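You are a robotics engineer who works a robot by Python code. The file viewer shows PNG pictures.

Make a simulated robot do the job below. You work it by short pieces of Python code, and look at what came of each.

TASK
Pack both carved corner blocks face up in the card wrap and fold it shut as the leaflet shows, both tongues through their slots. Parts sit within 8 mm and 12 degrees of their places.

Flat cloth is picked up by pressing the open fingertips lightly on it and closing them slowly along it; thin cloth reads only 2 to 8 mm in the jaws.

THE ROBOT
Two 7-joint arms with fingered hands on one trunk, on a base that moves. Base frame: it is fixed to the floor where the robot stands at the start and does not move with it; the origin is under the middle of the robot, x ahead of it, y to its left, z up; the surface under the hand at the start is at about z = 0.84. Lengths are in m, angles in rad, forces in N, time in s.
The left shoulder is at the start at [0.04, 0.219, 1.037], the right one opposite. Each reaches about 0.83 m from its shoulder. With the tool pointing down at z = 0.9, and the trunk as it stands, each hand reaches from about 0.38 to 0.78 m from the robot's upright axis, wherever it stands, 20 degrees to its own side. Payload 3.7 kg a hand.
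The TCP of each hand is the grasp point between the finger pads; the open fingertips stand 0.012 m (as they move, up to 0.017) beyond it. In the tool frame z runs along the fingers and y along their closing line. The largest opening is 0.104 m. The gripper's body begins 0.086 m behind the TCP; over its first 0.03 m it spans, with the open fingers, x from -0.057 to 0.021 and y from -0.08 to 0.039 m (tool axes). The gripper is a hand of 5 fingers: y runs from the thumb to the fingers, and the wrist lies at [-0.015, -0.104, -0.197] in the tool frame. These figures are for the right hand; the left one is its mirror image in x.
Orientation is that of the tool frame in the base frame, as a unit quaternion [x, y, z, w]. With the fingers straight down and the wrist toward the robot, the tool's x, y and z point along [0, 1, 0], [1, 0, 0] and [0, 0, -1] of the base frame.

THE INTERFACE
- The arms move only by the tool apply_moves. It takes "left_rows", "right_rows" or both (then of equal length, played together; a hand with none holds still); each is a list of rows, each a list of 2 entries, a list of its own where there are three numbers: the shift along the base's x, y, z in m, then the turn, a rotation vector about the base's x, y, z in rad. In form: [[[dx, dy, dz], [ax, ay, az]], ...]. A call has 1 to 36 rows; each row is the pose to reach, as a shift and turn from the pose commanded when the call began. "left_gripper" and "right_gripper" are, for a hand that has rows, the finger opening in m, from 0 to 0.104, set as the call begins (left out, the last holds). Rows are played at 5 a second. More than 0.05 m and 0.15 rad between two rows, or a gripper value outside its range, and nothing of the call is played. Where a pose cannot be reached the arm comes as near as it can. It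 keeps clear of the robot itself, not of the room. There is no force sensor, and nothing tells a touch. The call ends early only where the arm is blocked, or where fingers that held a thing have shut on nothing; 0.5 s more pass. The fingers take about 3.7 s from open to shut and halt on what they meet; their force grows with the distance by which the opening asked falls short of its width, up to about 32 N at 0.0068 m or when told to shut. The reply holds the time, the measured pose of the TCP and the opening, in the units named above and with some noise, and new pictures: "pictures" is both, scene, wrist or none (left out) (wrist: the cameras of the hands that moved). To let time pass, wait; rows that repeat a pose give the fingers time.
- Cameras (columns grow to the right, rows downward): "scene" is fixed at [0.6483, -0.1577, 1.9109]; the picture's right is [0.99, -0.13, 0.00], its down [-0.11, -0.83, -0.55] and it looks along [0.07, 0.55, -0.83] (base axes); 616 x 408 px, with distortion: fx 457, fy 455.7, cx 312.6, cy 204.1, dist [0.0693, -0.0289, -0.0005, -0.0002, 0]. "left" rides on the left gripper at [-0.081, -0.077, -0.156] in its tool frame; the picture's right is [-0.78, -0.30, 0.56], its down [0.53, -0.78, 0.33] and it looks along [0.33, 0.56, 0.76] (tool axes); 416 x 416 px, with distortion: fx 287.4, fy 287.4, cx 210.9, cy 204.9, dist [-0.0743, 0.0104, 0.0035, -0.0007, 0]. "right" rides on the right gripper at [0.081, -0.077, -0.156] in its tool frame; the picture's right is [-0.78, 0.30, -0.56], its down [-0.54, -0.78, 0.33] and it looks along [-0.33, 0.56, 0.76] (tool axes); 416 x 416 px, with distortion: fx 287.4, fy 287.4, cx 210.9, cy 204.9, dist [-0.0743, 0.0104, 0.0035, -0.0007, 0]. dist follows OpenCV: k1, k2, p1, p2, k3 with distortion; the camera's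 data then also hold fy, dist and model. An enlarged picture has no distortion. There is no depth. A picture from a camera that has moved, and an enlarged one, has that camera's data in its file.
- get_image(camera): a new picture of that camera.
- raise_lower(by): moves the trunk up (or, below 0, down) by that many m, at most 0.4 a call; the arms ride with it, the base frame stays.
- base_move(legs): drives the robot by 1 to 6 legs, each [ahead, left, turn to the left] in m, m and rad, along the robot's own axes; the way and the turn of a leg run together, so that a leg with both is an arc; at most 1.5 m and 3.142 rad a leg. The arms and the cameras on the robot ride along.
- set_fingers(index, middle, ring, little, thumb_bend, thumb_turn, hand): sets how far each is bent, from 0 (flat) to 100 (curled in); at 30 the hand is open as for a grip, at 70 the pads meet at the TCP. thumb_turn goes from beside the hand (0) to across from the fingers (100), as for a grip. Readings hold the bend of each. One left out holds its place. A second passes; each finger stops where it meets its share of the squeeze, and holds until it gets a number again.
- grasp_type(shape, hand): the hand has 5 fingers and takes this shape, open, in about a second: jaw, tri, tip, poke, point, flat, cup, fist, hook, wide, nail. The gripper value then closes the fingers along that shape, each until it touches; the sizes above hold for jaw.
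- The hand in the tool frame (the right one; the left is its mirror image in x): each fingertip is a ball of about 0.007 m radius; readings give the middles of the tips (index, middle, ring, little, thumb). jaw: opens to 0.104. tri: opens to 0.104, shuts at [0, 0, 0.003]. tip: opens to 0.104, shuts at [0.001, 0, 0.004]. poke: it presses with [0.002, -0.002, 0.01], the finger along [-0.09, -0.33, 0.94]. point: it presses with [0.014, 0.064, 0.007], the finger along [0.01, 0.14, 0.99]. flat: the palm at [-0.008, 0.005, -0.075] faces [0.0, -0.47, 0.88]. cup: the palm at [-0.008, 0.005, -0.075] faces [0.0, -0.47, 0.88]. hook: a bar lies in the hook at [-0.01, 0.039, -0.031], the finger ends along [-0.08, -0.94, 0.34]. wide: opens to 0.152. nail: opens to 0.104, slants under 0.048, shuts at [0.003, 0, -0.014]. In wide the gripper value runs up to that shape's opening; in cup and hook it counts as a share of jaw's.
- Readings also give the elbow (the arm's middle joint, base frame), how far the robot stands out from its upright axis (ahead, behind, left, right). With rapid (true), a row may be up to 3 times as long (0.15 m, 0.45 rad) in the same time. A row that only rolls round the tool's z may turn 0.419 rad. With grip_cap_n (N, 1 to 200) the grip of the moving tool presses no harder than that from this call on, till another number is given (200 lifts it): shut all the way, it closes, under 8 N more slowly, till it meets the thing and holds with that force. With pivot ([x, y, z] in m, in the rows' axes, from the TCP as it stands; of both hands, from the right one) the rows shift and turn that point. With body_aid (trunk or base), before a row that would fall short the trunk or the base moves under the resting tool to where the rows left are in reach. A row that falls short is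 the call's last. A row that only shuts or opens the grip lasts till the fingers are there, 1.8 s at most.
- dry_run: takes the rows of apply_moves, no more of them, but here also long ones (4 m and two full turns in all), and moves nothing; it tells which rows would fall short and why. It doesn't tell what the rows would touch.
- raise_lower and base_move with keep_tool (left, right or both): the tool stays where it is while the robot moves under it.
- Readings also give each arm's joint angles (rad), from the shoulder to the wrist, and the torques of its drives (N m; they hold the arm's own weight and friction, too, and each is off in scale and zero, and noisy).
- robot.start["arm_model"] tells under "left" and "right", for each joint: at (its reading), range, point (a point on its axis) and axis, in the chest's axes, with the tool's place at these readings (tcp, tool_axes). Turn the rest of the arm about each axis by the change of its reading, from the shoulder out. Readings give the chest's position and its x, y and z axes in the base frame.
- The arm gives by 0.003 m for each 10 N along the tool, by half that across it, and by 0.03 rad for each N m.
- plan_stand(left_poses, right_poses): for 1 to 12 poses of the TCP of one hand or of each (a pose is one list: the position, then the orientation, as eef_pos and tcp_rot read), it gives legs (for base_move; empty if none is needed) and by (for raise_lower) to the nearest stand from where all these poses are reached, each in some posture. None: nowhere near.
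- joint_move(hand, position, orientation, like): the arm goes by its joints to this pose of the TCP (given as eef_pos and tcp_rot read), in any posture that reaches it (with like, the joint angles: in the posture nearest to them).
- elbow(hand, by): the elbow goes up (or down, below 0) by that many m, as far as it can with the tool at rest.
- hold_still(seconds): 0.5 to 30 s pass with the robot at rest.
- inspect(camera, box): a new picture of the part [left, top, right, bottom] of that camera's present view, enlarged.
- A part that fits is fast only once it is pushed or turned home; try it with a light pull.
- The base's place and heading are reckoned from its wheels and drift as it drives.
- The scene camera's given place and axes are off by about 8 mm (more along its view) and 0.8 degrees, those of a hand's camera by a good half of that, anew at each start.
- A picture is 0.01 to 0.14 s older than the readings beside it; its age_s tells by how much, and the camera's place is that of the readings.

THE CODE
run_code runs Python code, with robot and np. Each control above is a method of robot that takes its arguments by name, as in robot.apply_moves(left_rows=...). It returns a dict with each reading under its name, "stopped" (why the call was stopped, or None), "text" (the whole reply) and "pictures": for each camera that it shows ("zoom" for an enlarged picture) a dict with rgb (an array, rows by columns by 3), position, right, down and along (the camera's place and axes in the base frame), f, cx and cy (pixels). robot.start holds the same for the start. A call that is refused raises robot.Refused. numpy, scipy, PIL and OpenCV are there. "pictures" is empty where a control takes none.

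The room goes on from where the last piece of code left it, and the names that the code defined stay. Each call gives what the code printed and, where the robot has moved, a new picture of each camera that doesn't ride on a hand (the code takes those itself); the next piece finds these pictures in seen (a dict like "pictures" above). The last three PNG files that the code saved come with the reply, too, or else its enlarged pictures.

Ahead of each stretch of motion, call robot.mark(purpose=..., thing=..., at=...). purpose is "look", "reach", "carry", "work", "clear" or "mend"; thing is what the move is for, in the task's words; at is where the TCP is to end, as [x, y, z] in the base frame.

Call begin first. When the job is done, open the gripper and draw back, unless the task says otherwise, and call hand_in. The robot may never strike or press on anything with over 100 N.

Request:
begin()

```text
The code runs in /workdir/runs/start0.
t: 0.0
left_eef_pos: [0.3832, 0.4394, 1.1596]
left_tcp_rot: [0.707, 0.707, -0.001, 0.001]
left_width: 0.1037
left_shape: jaw
left_bend: [30.0, 30.0, 30.0, 30.0, 30.0, 97.0]
left_fingertips: [[-0.0067, 0.0579, 0.003], [0.0109, 0.0591, 0.0037], [0.0281, 0.0599, 0.0005], [0.0434, 0.0575, -0.0186], [-0.0005, -0.0591, 0.0024]]
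left_joint angles: [0.157, 2.091, 0.421, 1.555, 2.03, -1.463, 0.192]
left_joint torques: [4.56, 9.48, 5.34, -2.23, -0.04, 0.78, 0.16]
left_elbow: [0.0311, 0.4898, 1.2032]
right_eef_pos: [0.4243, 0.0444, 1.1249]
right_tcp_rot: [0.707, 0.707, 0.0, 0.0]
right_width: 0.1036
right_shape: jaw
right_bend: [30.0, 30.0, 30.0, 30.0, 30.0, 97.0]
right_fingertips: [[0.0058, 0.0584, 0.0037], [-0.0108, 0.0588, 0.0036], [-0.0279, 0.0586, 0.0009], [-0.0433, 0.057, -0.0185], [0.0007, -0.059, 0.0024]]
right_joint angles: [2.145, 0.143, -1.285, 1.527, -1.656, 1.843, -1.778]
right_joint torques: [12.54, 2.52, 4.9, -2.77, -0.75, -0.23, 0.15]
right_elbow: [0.3029, -0.2444, 1.2149]
trunk travel left (down, up): [-0.274, 0.197]
robot x, y, heading: [-0.0, -0.003, -0.003]
stands out: [0.5, 0.41, 0.562, 0.308]
chest position: [0.0005, 0.0013, 1.0367]
chest axes: [[1.0, 0.0, -0.0006], [0.0, 1.0, -0.0021], [0.0006, 0.0021, 1.0]]
at 0 s; pictures: scene
```

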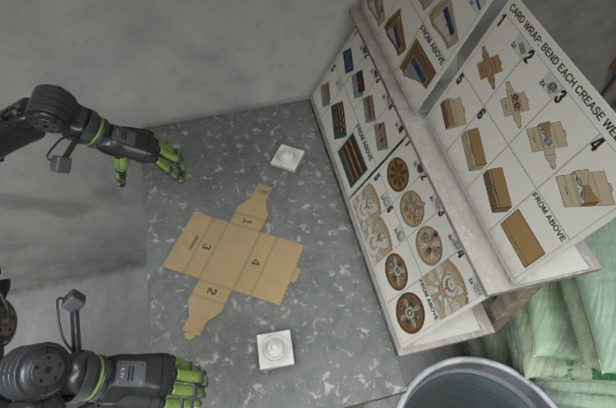

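```python
from PIL import Image
import cv2, json
def save(p,name):
    Image.fromarray(p['rgb']).save(name)
r=robot.inspect(camera='scene',box=[420,0,616,290]); z=r['pictures']['zoom']; print({k:v for k,v in z.items() if k!='rgb'}, z['rgb'].shape); save(z,'a.png')
r=robot.inspect(camera='scene',box=[150,130,330,380]); z2=r['pictures']['zoom']; save(z2,'b.png'); print(z2['rgb'].shape)
print(robot.start.keys()); print({k:v for k,v in robot.start['pictures']['scene'].items() if k!='rgb'})
```

```text
{'position': array([ 0.6483, -0.1577,  1.9109]), 'right': array([ 0.992, -0.126,  0.   ]), 'down': array([-0.1051, -0.8275, -0.5515]), 'along': array([ 0.0695,  0.5471, -0.8342]), 'f': 653.7, 'cx': 179.1, 'cy': 288.1, 'age_s': 0.032} (411, 616, 3)
(411, 616, 3)
dict_keys(['stopped', 'text', 't', 'left_eef_pos', 'left_tcp_rot', 'left_width', 'left_shape', 'left_bend', 'left_fingertips', 'left_joint angles', 'left_joint torques', 'left_elbow', 'right_eef_pos', 'right_tcp_rot', 'right_width', 'right_shape', 'right_bend', 'right_fingertips', 'right_joint angles', 'right_joint torques', 'right_elbow', 'trunk travel left (down, up)', 'robot x, y, heading', 'stands out', 'chest position', 'chest axes', 'pictures', 'arm_model'])
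{'position': array([ 0.6483, -0.1577,  1.9109]), 'right': array([ 0.992, -0.126,  0.   ]), 'down': array([-0.1051, -0.8275, -0.5515]), 'along': array([ 0.0695,  0.5471, -0.8342]), 'f': 457.0, 'cx': 312.6, 'cy': 204.1, 'fy': 455.7, 'dist': array([ 0.0693, -0.0289, -0.0005, -0.0002,  0.    ]), 'model': 'radial', 'age_s': 0.032}
at 0 s; pictures: a.png, b.png
```

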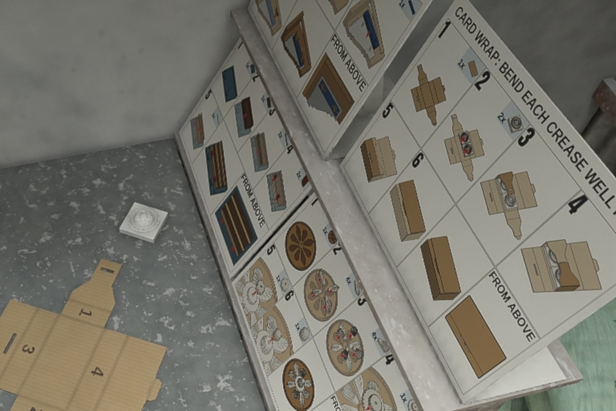

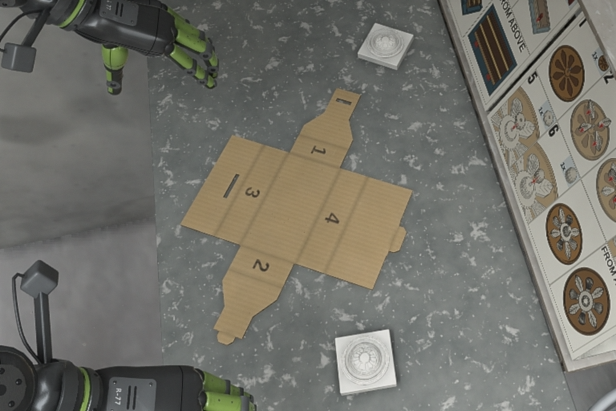

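```python
def zoom(box,cam='scene'):
    return robot.inspect(camera=cam,box=box)['pictures']['zoom']
def up(rgb,k=2): return cv2.resize(rgb,None,fx=k,fy=k,interpolation=cv2.INTER_CUBIC)
def sv(rgb,name): Image.fromarray(np.ascontiguousarray(rgb)).save(name)
za=zoom([450,20,570,100]); zb=zoom([480,70,600,150]); zc=zoom([500,130,616,220])
for n,z in zip('abc',(za,zb,zc)): sv(up(np.rot90(z['rgb'],1)),n+'.png')
```

```text
at 0 s; pictures: a.png, b.png, c.png
```

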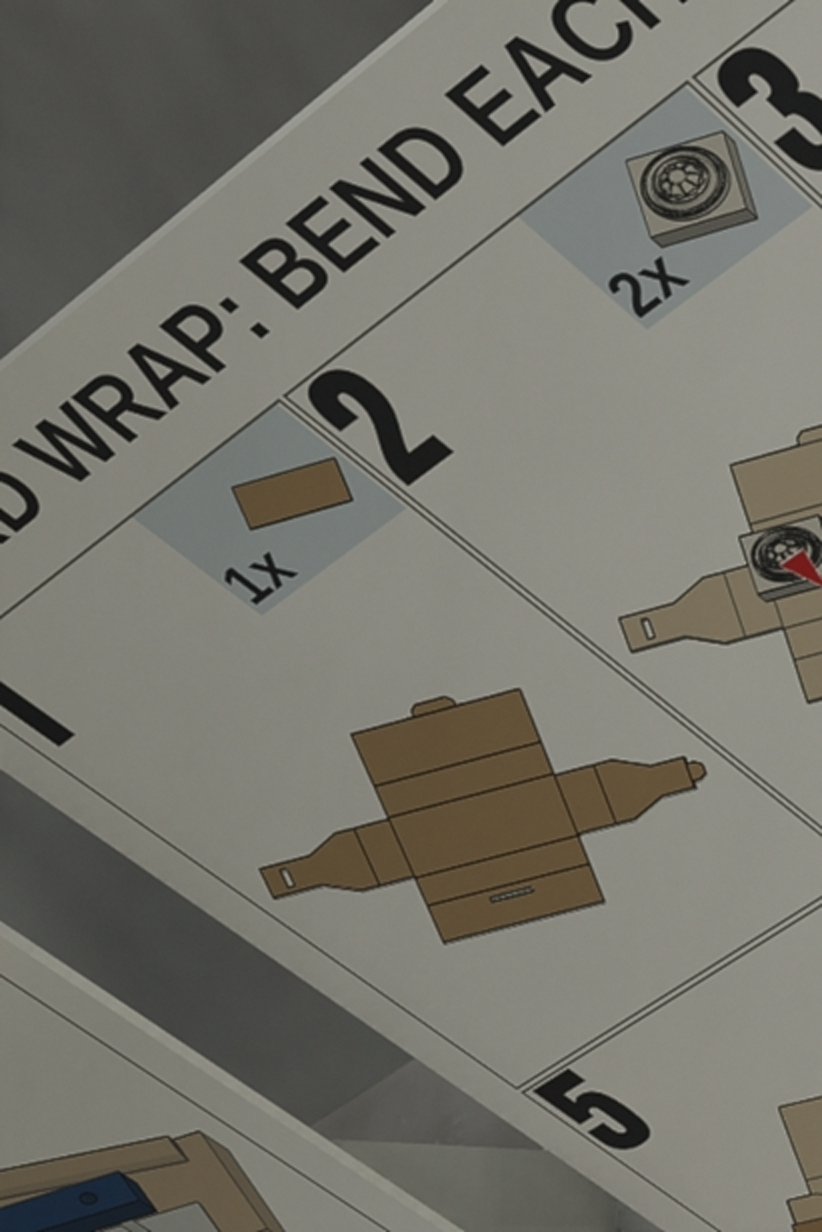

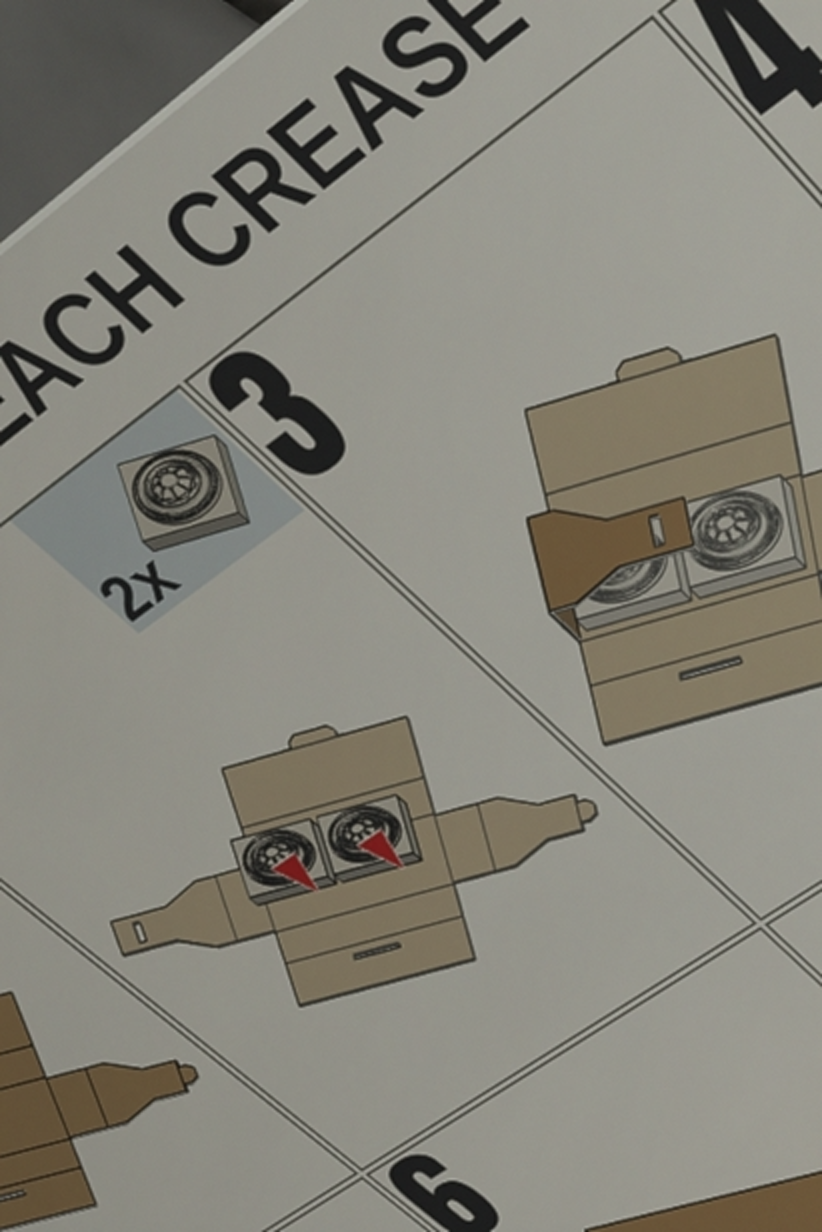

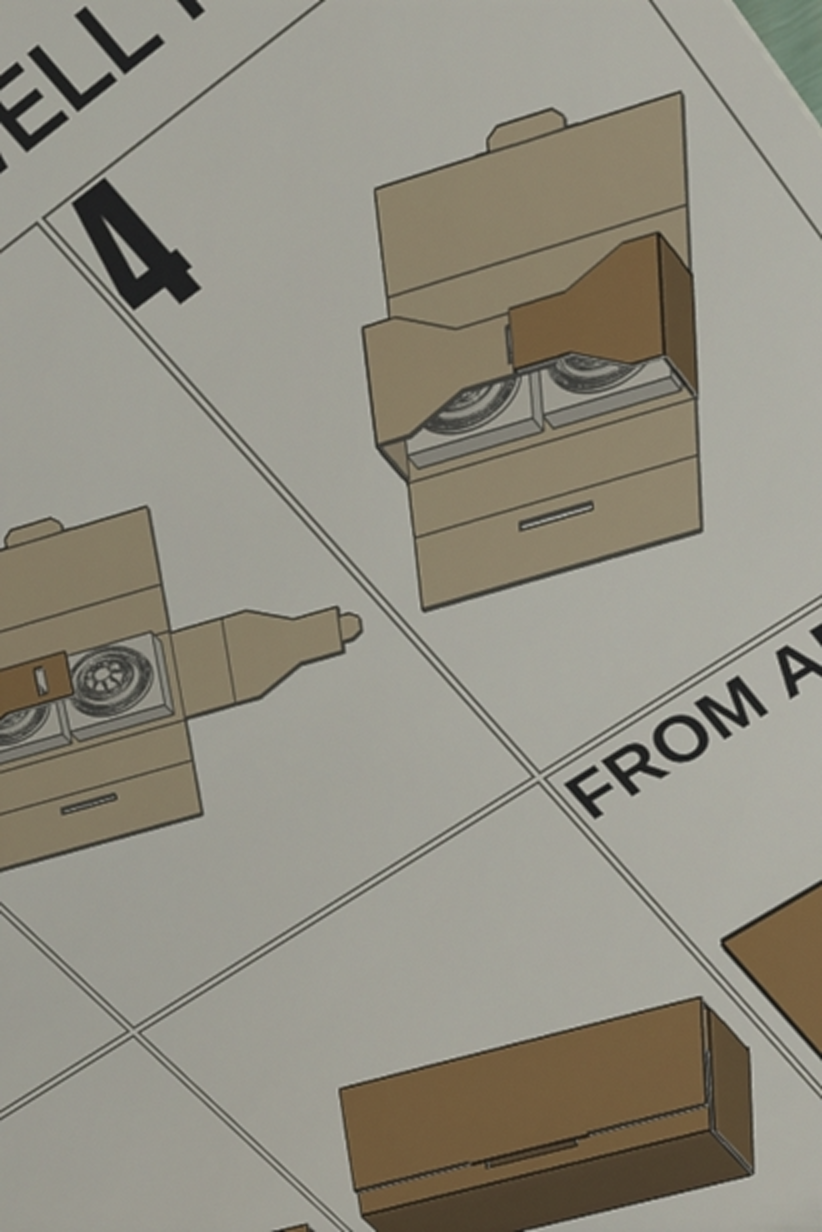

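```python
za=zoom([425,80,505,140]); zb=zoom([450,115,540,225]); zc=zoom([490,0,616,180])
for n,z in zip('abc',(za,zb,zc)): sv(up(np.rot90(z['rgb'],1)),n+'.png')
```

```text
at 0 s; pictures: a.png, b.png, c.png
```

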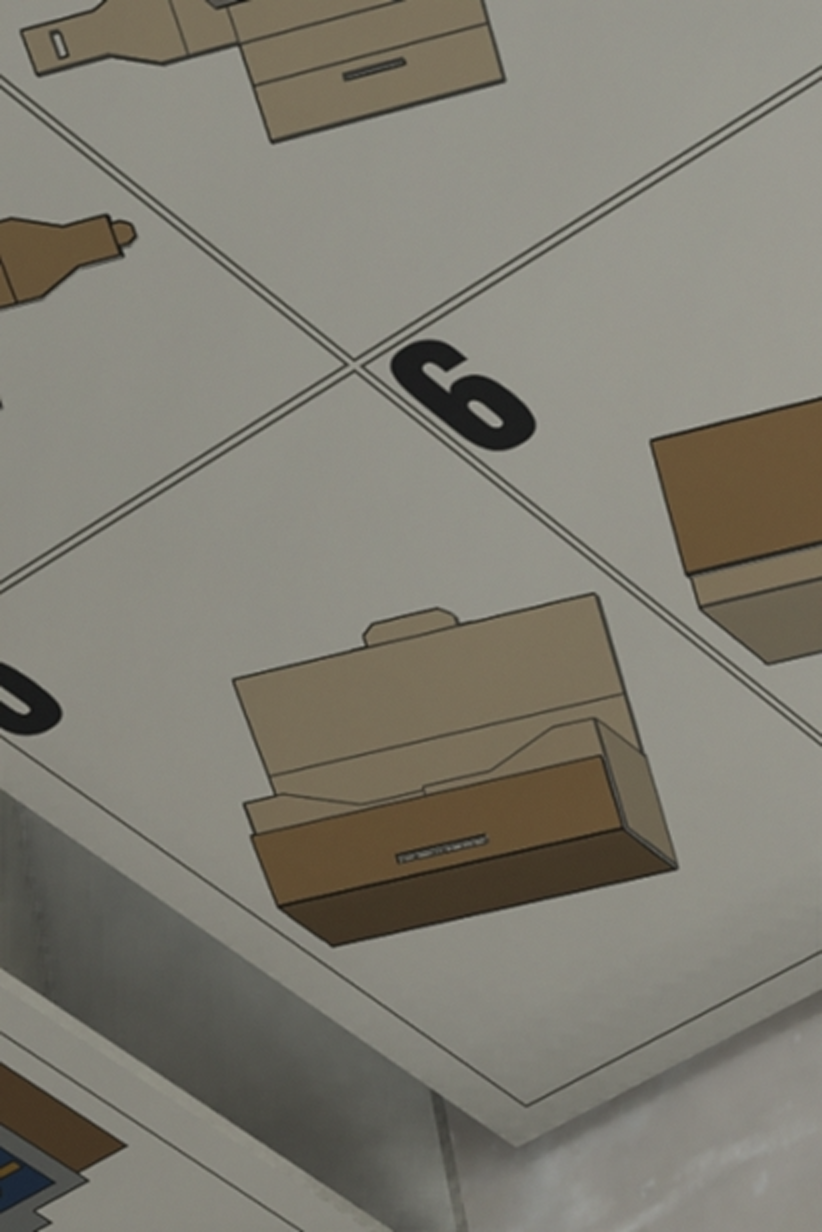

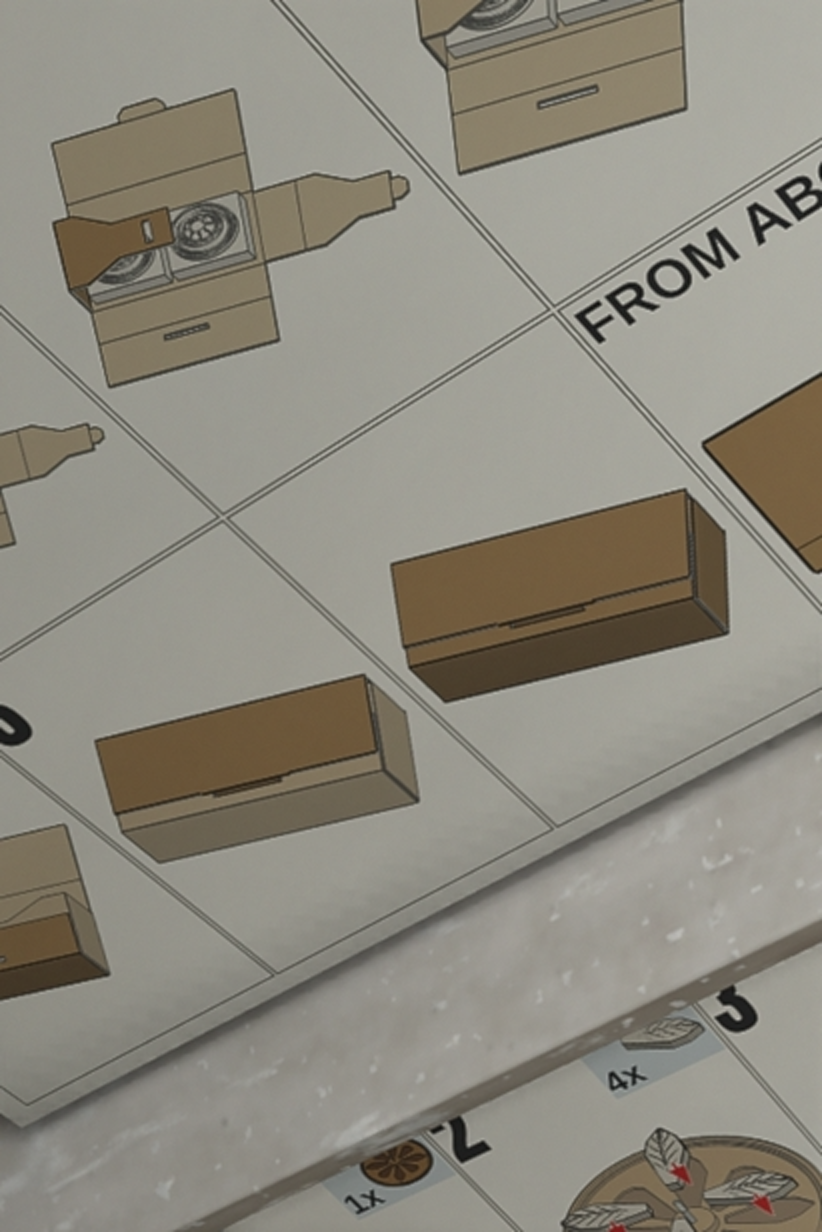

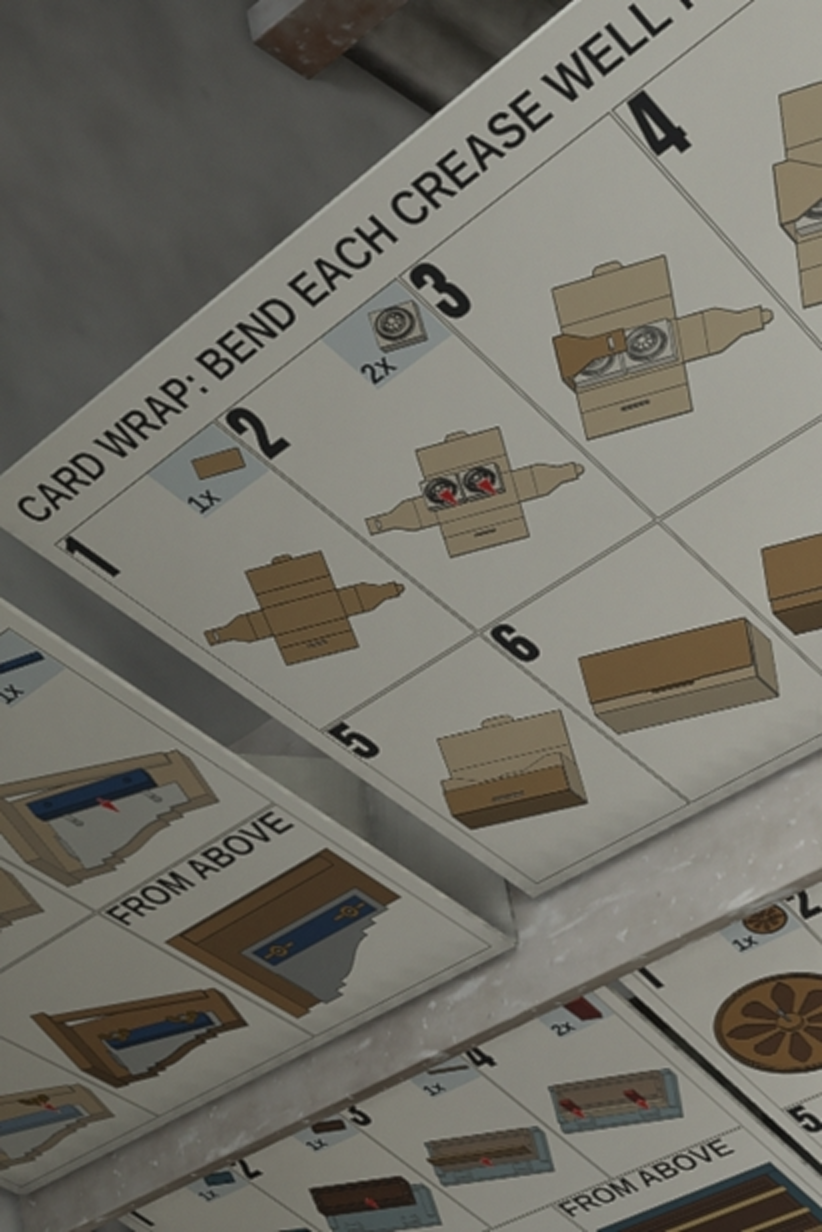

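```python
pl=robot.get_image(camera='left')['pictures']['left']; pr=robot.get_image(camera='right')['pictures']['right']
sv(up(np.hstack([pl['rgb'],pr['rgb']])),'a.png')
z=zoom([155,175,315,345]); sv(up(z['rgb']),'b.png')
z=zoom([560,80,616,160]); sv(up(np.rot90(z['rgb'])),'c.png')
print(robot.start['arm_model'])
```

```text
{'left': {'at': [0.15725, 2.09143, 0.42045, 1.55474, 2.02982, -1.46206, 0.19199], 'range': [[-1.15192, 2.96706], [-0.40143, 2.56563], [-2.56563, 2.56563], [0.03491, 2.51327], [-2.86234, 2.86234], [-2.00713, 2.00713], [-3.00197, 3.00197]], 'point': [[0.0394, 0.1485, 0.0009], [0.0394, 0.217, 0.0011], [0.0319, 0.2994, 0.048], [0.0315, 0.4878, 0.1673], [0.1088, 0.4873, 0.2239], [0.2769, 0.4495, 0.3236], [0.31, 0.4496, 0.2797]], 'axis': [[0.0, -1.0, -0.0021], [0.9876, -0.0003, 0.1572], [0.0782, -0.8665, -0.493], [0.5276, 0.4556, -0.717], [-0.8445, 0.1901, -0.5006], [-0.1515, -0.9815, -0.1172], [-0.6023, -0.0023, 0.7983]], 'slides': [False, False, False, False, False, False, False], 'tcp': [0.3815, 0.435, 0.1264], 'tool_axes': [[-0.0008, 1.0, 0.0023], [1.0, 0.0008, 0.0006], [0.0006, 0.0023, -1.0]]}, 'right': {'at': [2.14553, 0.14294, -1.28386, 1.52664, -1.65597, 1.84237, -1.77884], 'range': [[-1.15192, 2.96706], [-0.40143, 2.56563], [-2.56563, 2.56563], [0.03491, 2.51327], [-2.86234, 2.86234], [-2.00713, 2.00713], [-3.00197, 3.00197]], 'point': [[0.0394, -0.1528, 0.0003], [0.0394, -0.2213, 0.0002], [0.1184, -0.235, 0.0514], [0.302, -0.2479, 0.1772], [0.3184, -0.1634, 0.2193], [0.3178, 0.0241, 0.2864], [0.351, 0.0242, 0.2425]], 'axis': [[0.0, -1.0, -0.0021], [0.5442, 0.0017, -0.839], [0.8304, -0.1436, 0.5383], [-0.5558, -0.2818, 0.7821], [-0.0027, 0.9414, 0.3373], [-0.781, 0.2086, -0.5886], [0.6024, 0.0028, -0.7982]], 'slides': [False, False, False, False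, False, False, False], 'tcp': [0.4224, 0.0397, 0.0893], 'tool_axes': [[0.0, 1.0, 0.0035], [1.0, 0.0, 0.0007], [0.0007, 0.0035, -1.0]]}}
at 0 s; pictures: a.png, b.png, c.png
```

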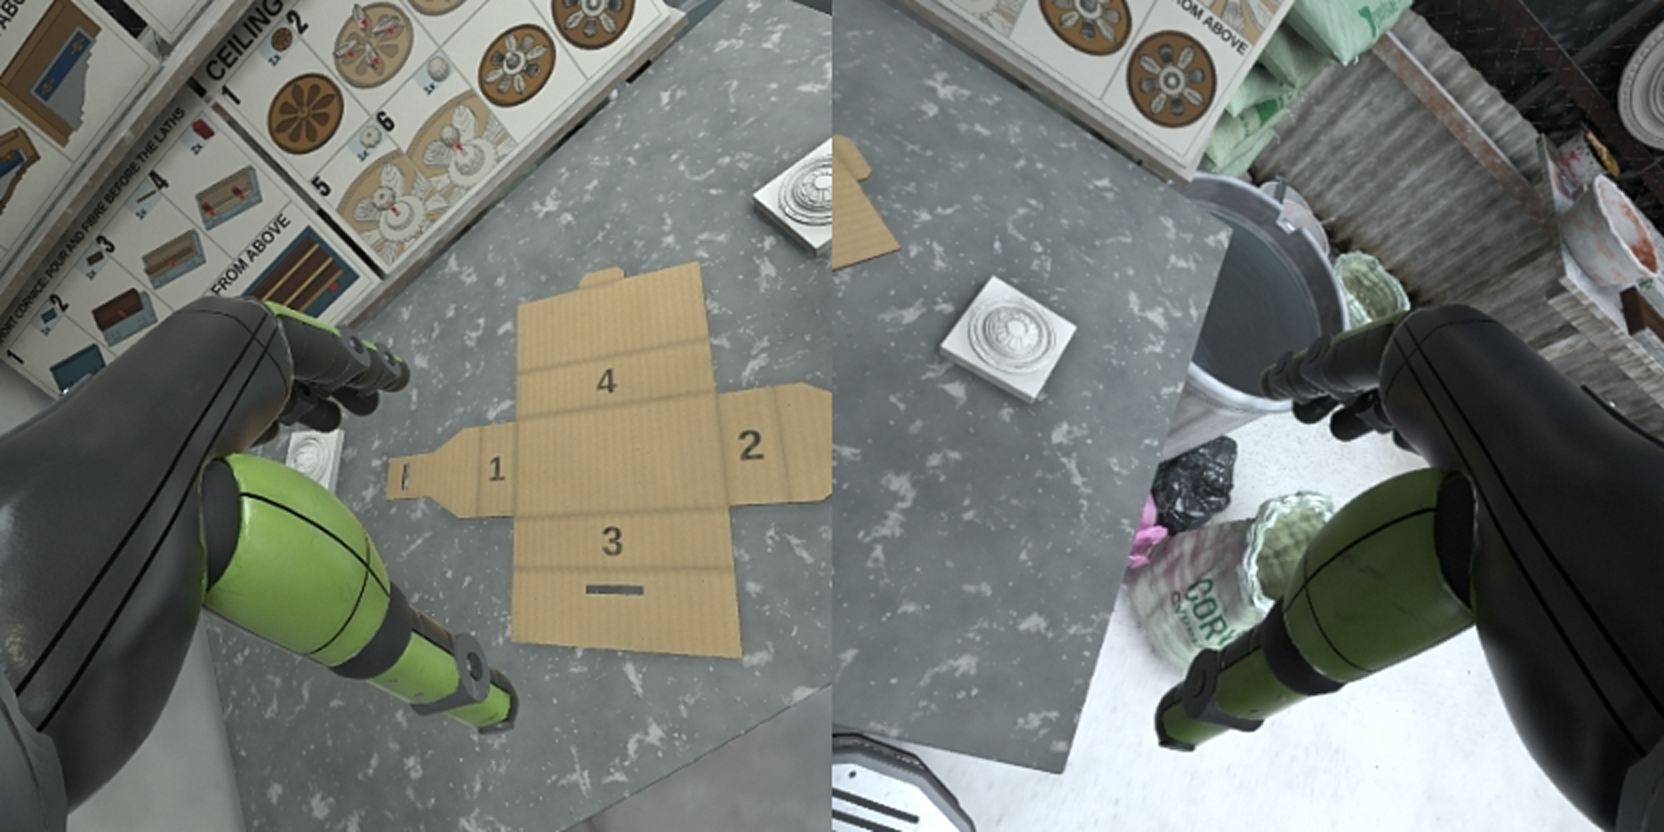

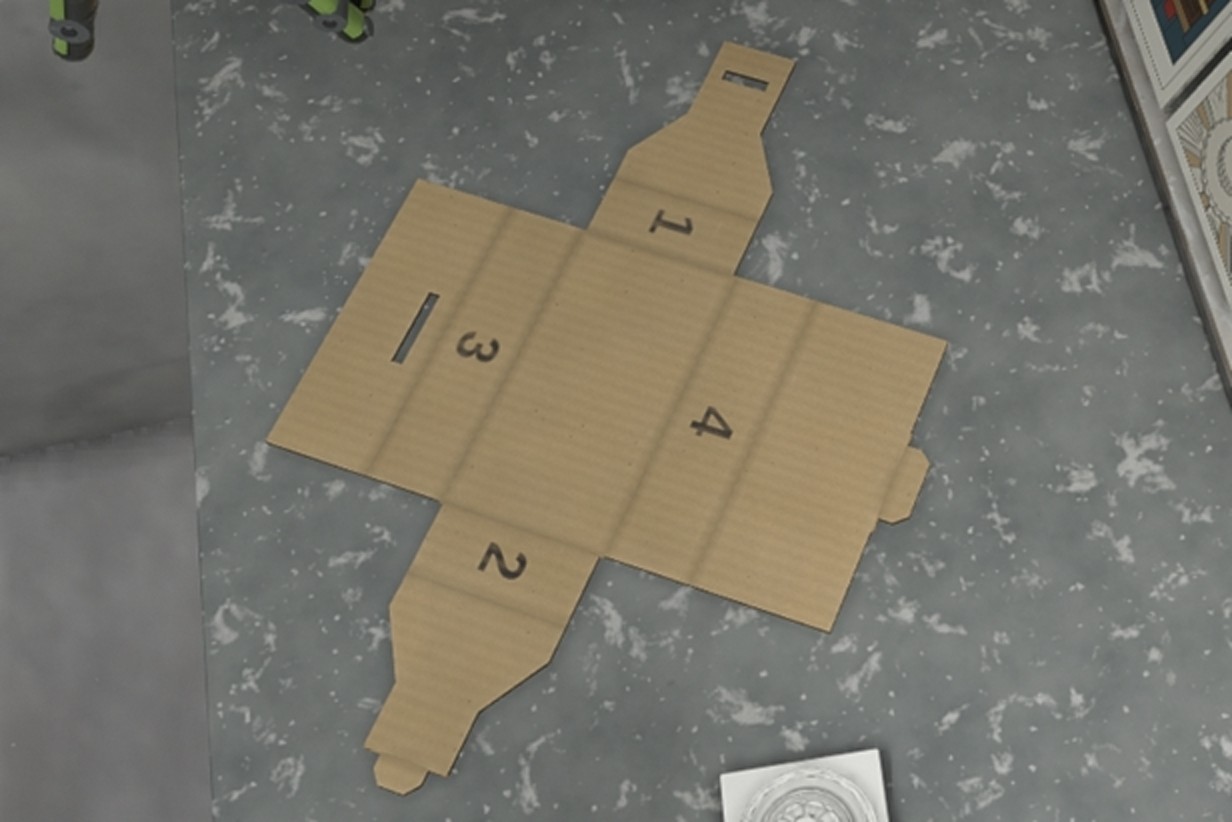

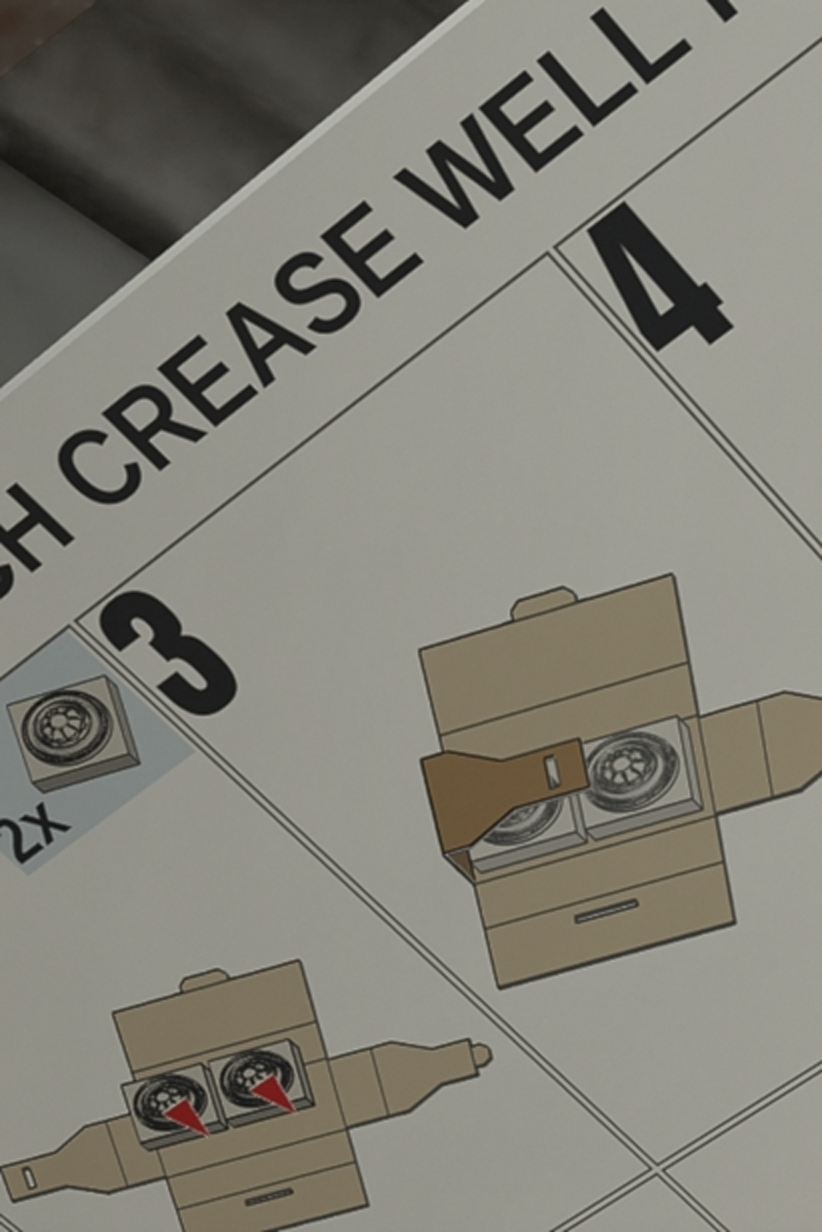

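```python
from scipy.spatial.transform import Rotation as Rot
from scipy.optimize import least_squares
np.set_printoptions(precision=4,suppress=True,linewidth=150)
def Kd(p):
    K=np.array([[p['f'],0,p['cx']],[0,p.get('fy',p['f']),p['cy']],[0,0,1.]])
    return K,np.array(p.get('dist',np.zeros(5)),float)
def Rc(p):
    R=np.array([p['right'],p['down'],p['along']],float)
    u,s,vt=np.linalg.svd(R); return u@vt
def proj(p,P):
    P=np.atleast_2d(np.array(P,float)); K,d=Kd(p)
    c=(P-p['position'])@Rc(p).T
    x=c[:,0]/c[:,2]; y=c[:,1]/c[:,2]; r2=x*x+y*y
    k=1+d[0]*r2+d[1]*r2*r2+d[4]*r2**3
    xd=x*k+2*d[2]*x*y+d[3]*(r2+2*x*x); yd=y*k+d[2]*(r2+2*y*y)+2*d[3]*x*y
    return np.stack([K[0,0]*xd+K[0,2],K[1,1]*yd+K[1,2]],1)
def ray(p,uv):
    K,d=Kd(p); n=cv2.undistortPoints(np.array(uv,float).reshape(-1,1,2),K,d).reshape(-1,2)
    v=np.c_[n,np.ones(len(n))]@Rc(p); return v/np.linalg.norm(v,axis=1,keepdims=True)
def onz(p,uv,z):
    v=ray(p,uv); t=(z-p['position'][2])/v[:,2]; return p['position']+v*t[:,None]
def tri(ps,uvs):
    A=np.zeros((3,3));b=np.zeros(3)
    for p,uv in zip(ps,uvs):
        v=ray(p,[uv])[0]; M=np.eye(3)-np.outer(v,v); A+=M; b+=M@p['position']
    X=np.linalg.solve(A,b)
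    return X,[np.linalg.norm(np.cross(X-p['position'],ray(p,[uv])[0])) for p,uv in zip(ps,uvs)]
def top(p,x0,x1,y0,y1,z,res=0.0005):
    # image up = +x, left = +y
    xs=np.arange(x1,x0,-res); ys=np.arange(y1,y0,-res)
    X,Y=np.meshgrid(xs,ys,indexing='ij')
    uv=proj(p,np.c_[X.ravel(),Y.ravel(),np.full(X.size,z)]).astype(np.float32)
    return cv2.remap(p['rgb'],uv[:,0].reshape(X.shape),uv[:,1].reshape(X.shape),cv2.INTER_CUBIC)
zc=zoom([155,175,315,345]); zl=zoom([180,110,416,346],'left')
sv(up(zc['rgb']),'a.png'); sv(up(zl['rgb'],3),'b.png')
sv(np.vstack([top(zc,.33,.75,.15,.75,.84),top(zl,.33,.75,.15,.75,.84)]),'c.png')
```

```text
at 0 s; pictures: a.png, b.png, c.png
```

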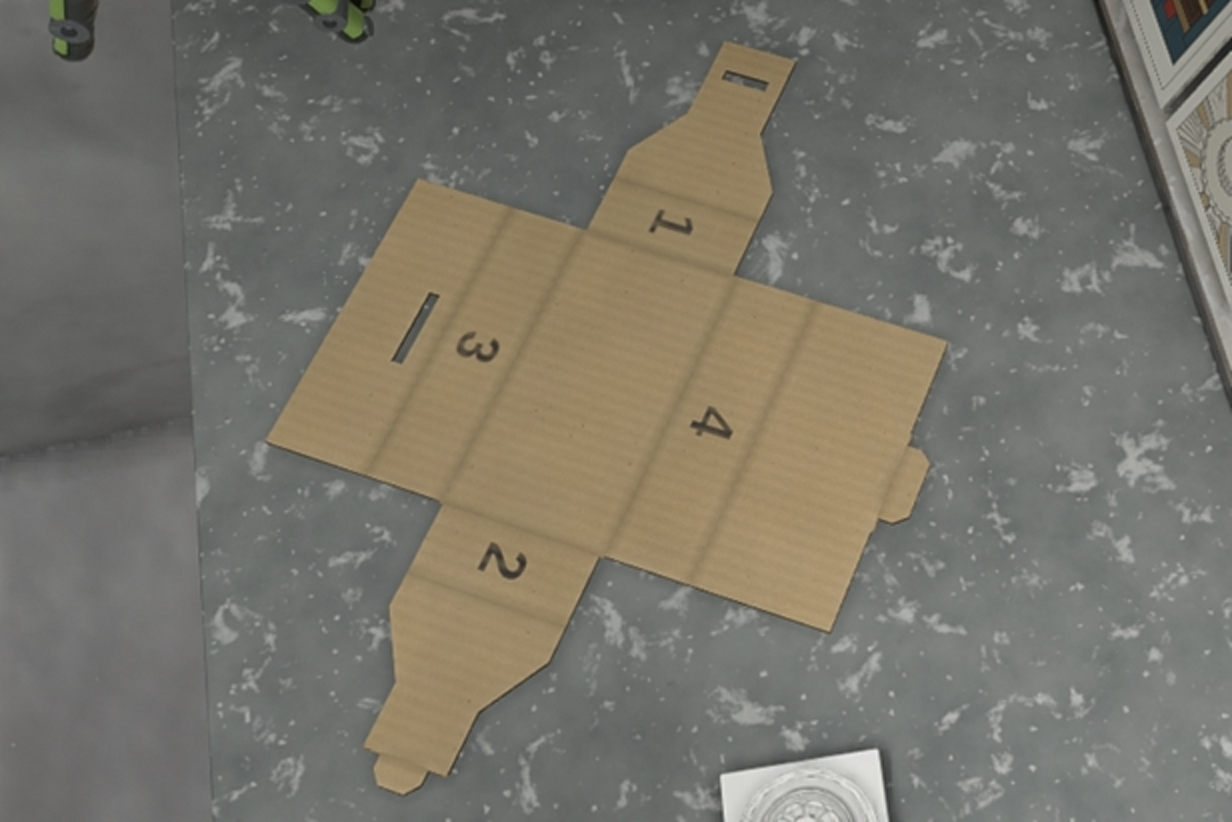

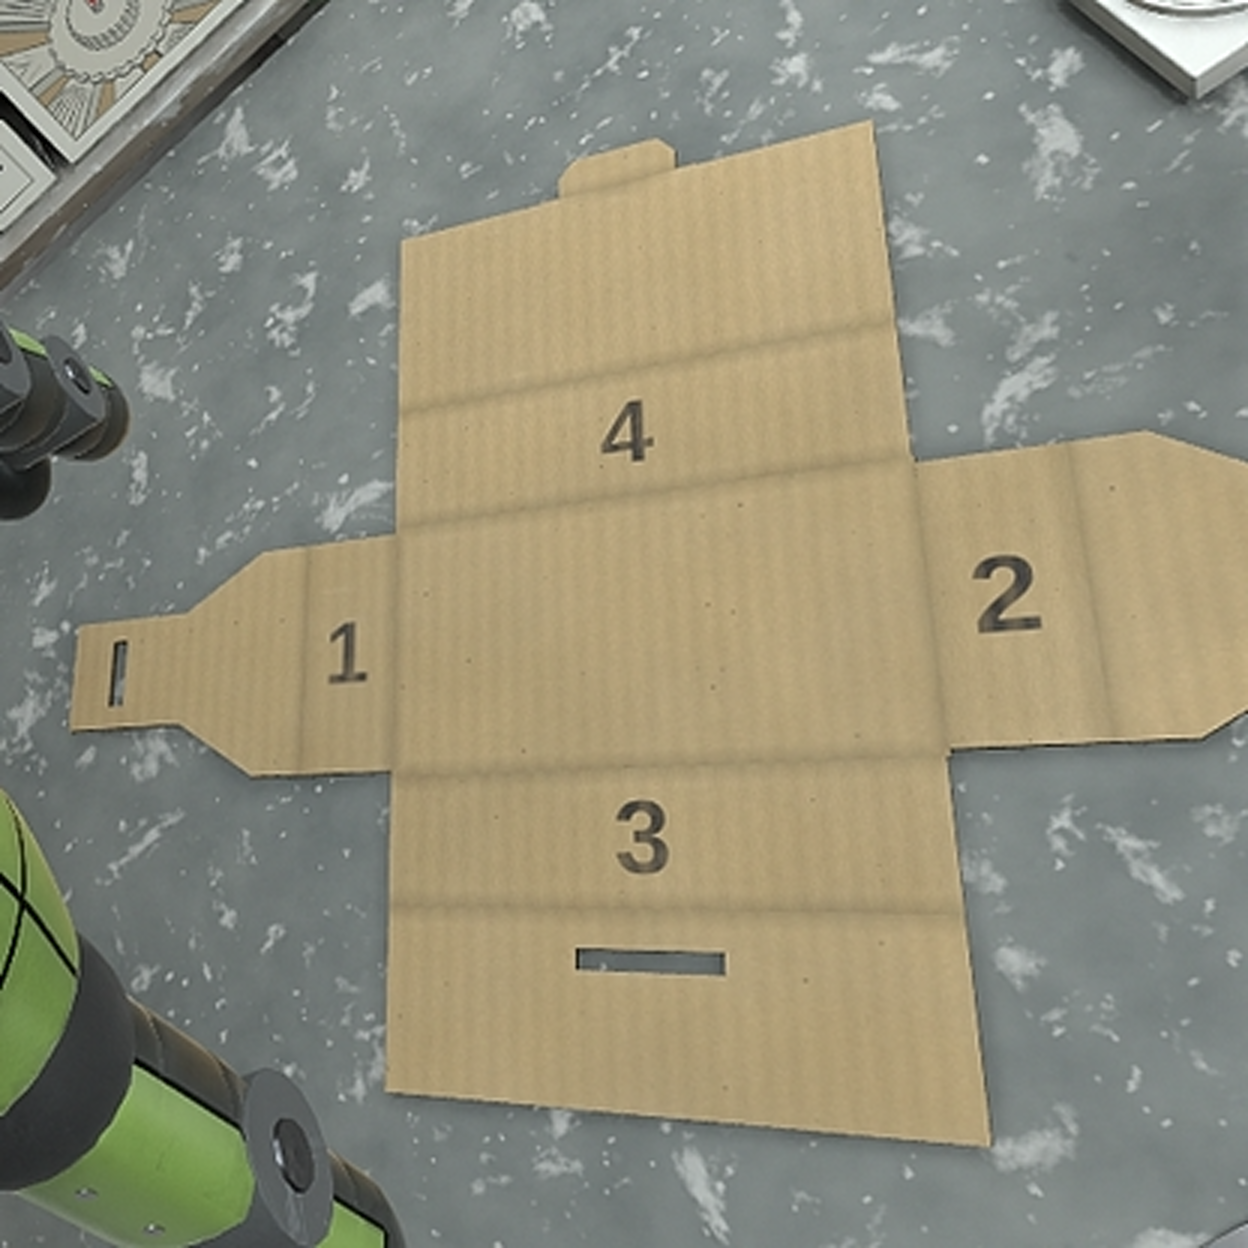

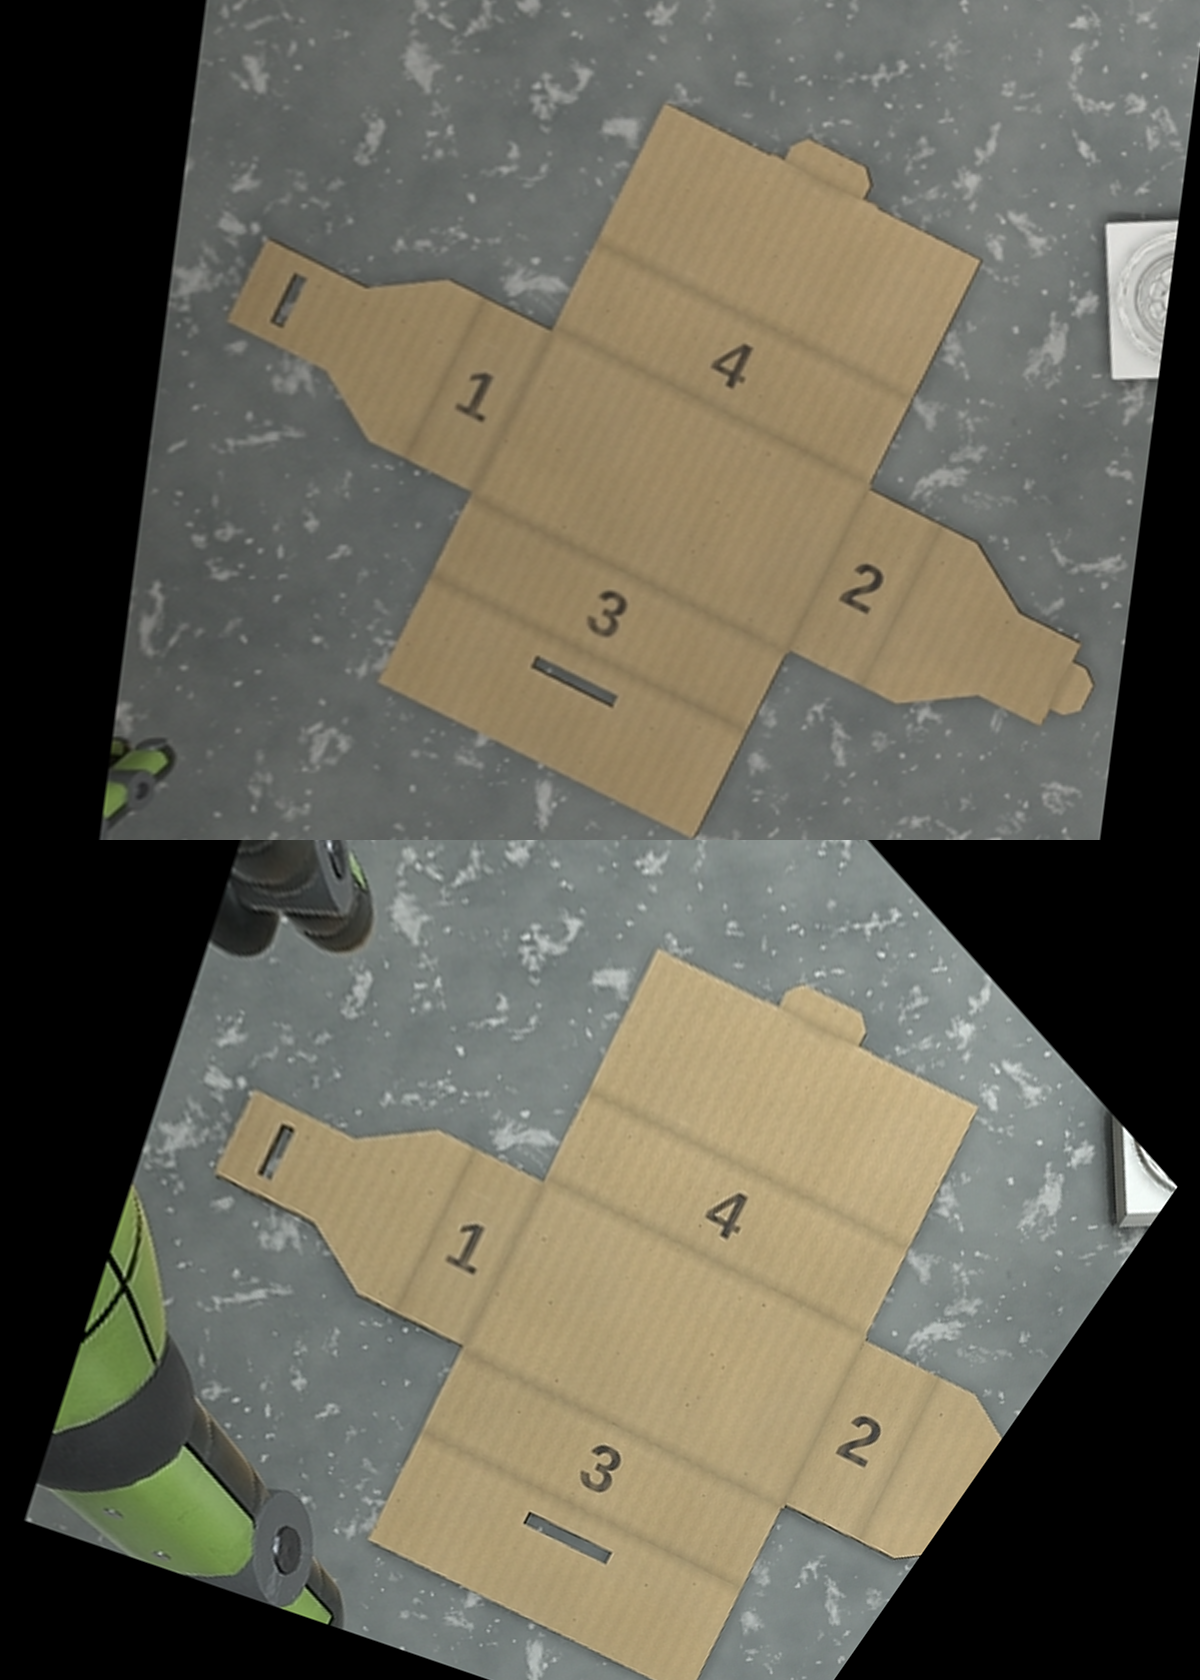

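```python
a=zoom([200,310,270,380],'left'); b=zoom([140,155,210,225],'left'); c=zoom([155,315,225,385],'right'); d=zoom([205,150,285,230],'right')
sv(up(np.vstack([np.hstack([a['rgb'],b['rgb']]),np.hstack([c['rgb'],d['rgb']])]),1.5),'a.png')
e=zoom([80,110,200,195]); f=zoom([100,335,215,408]); sv(up(np.vstack([e['rgb'],f['rgb']]),1.8),'b.png')
a=zoom([185,205,255,275],'left'); b=zoom([280,275,380,345],'left'); c=zoom([280,115,360,175],'left'); d=zoom([0,60,70,140],'right')
sv(up(np.vstack([np.hstack([a['rgb'],b['rgb']]),np.hstack([c['rgb'],d['rgb']])]),1.5),'c.png')
```

```text
at 0 s; pictures: a.png, b.png, c.png
```

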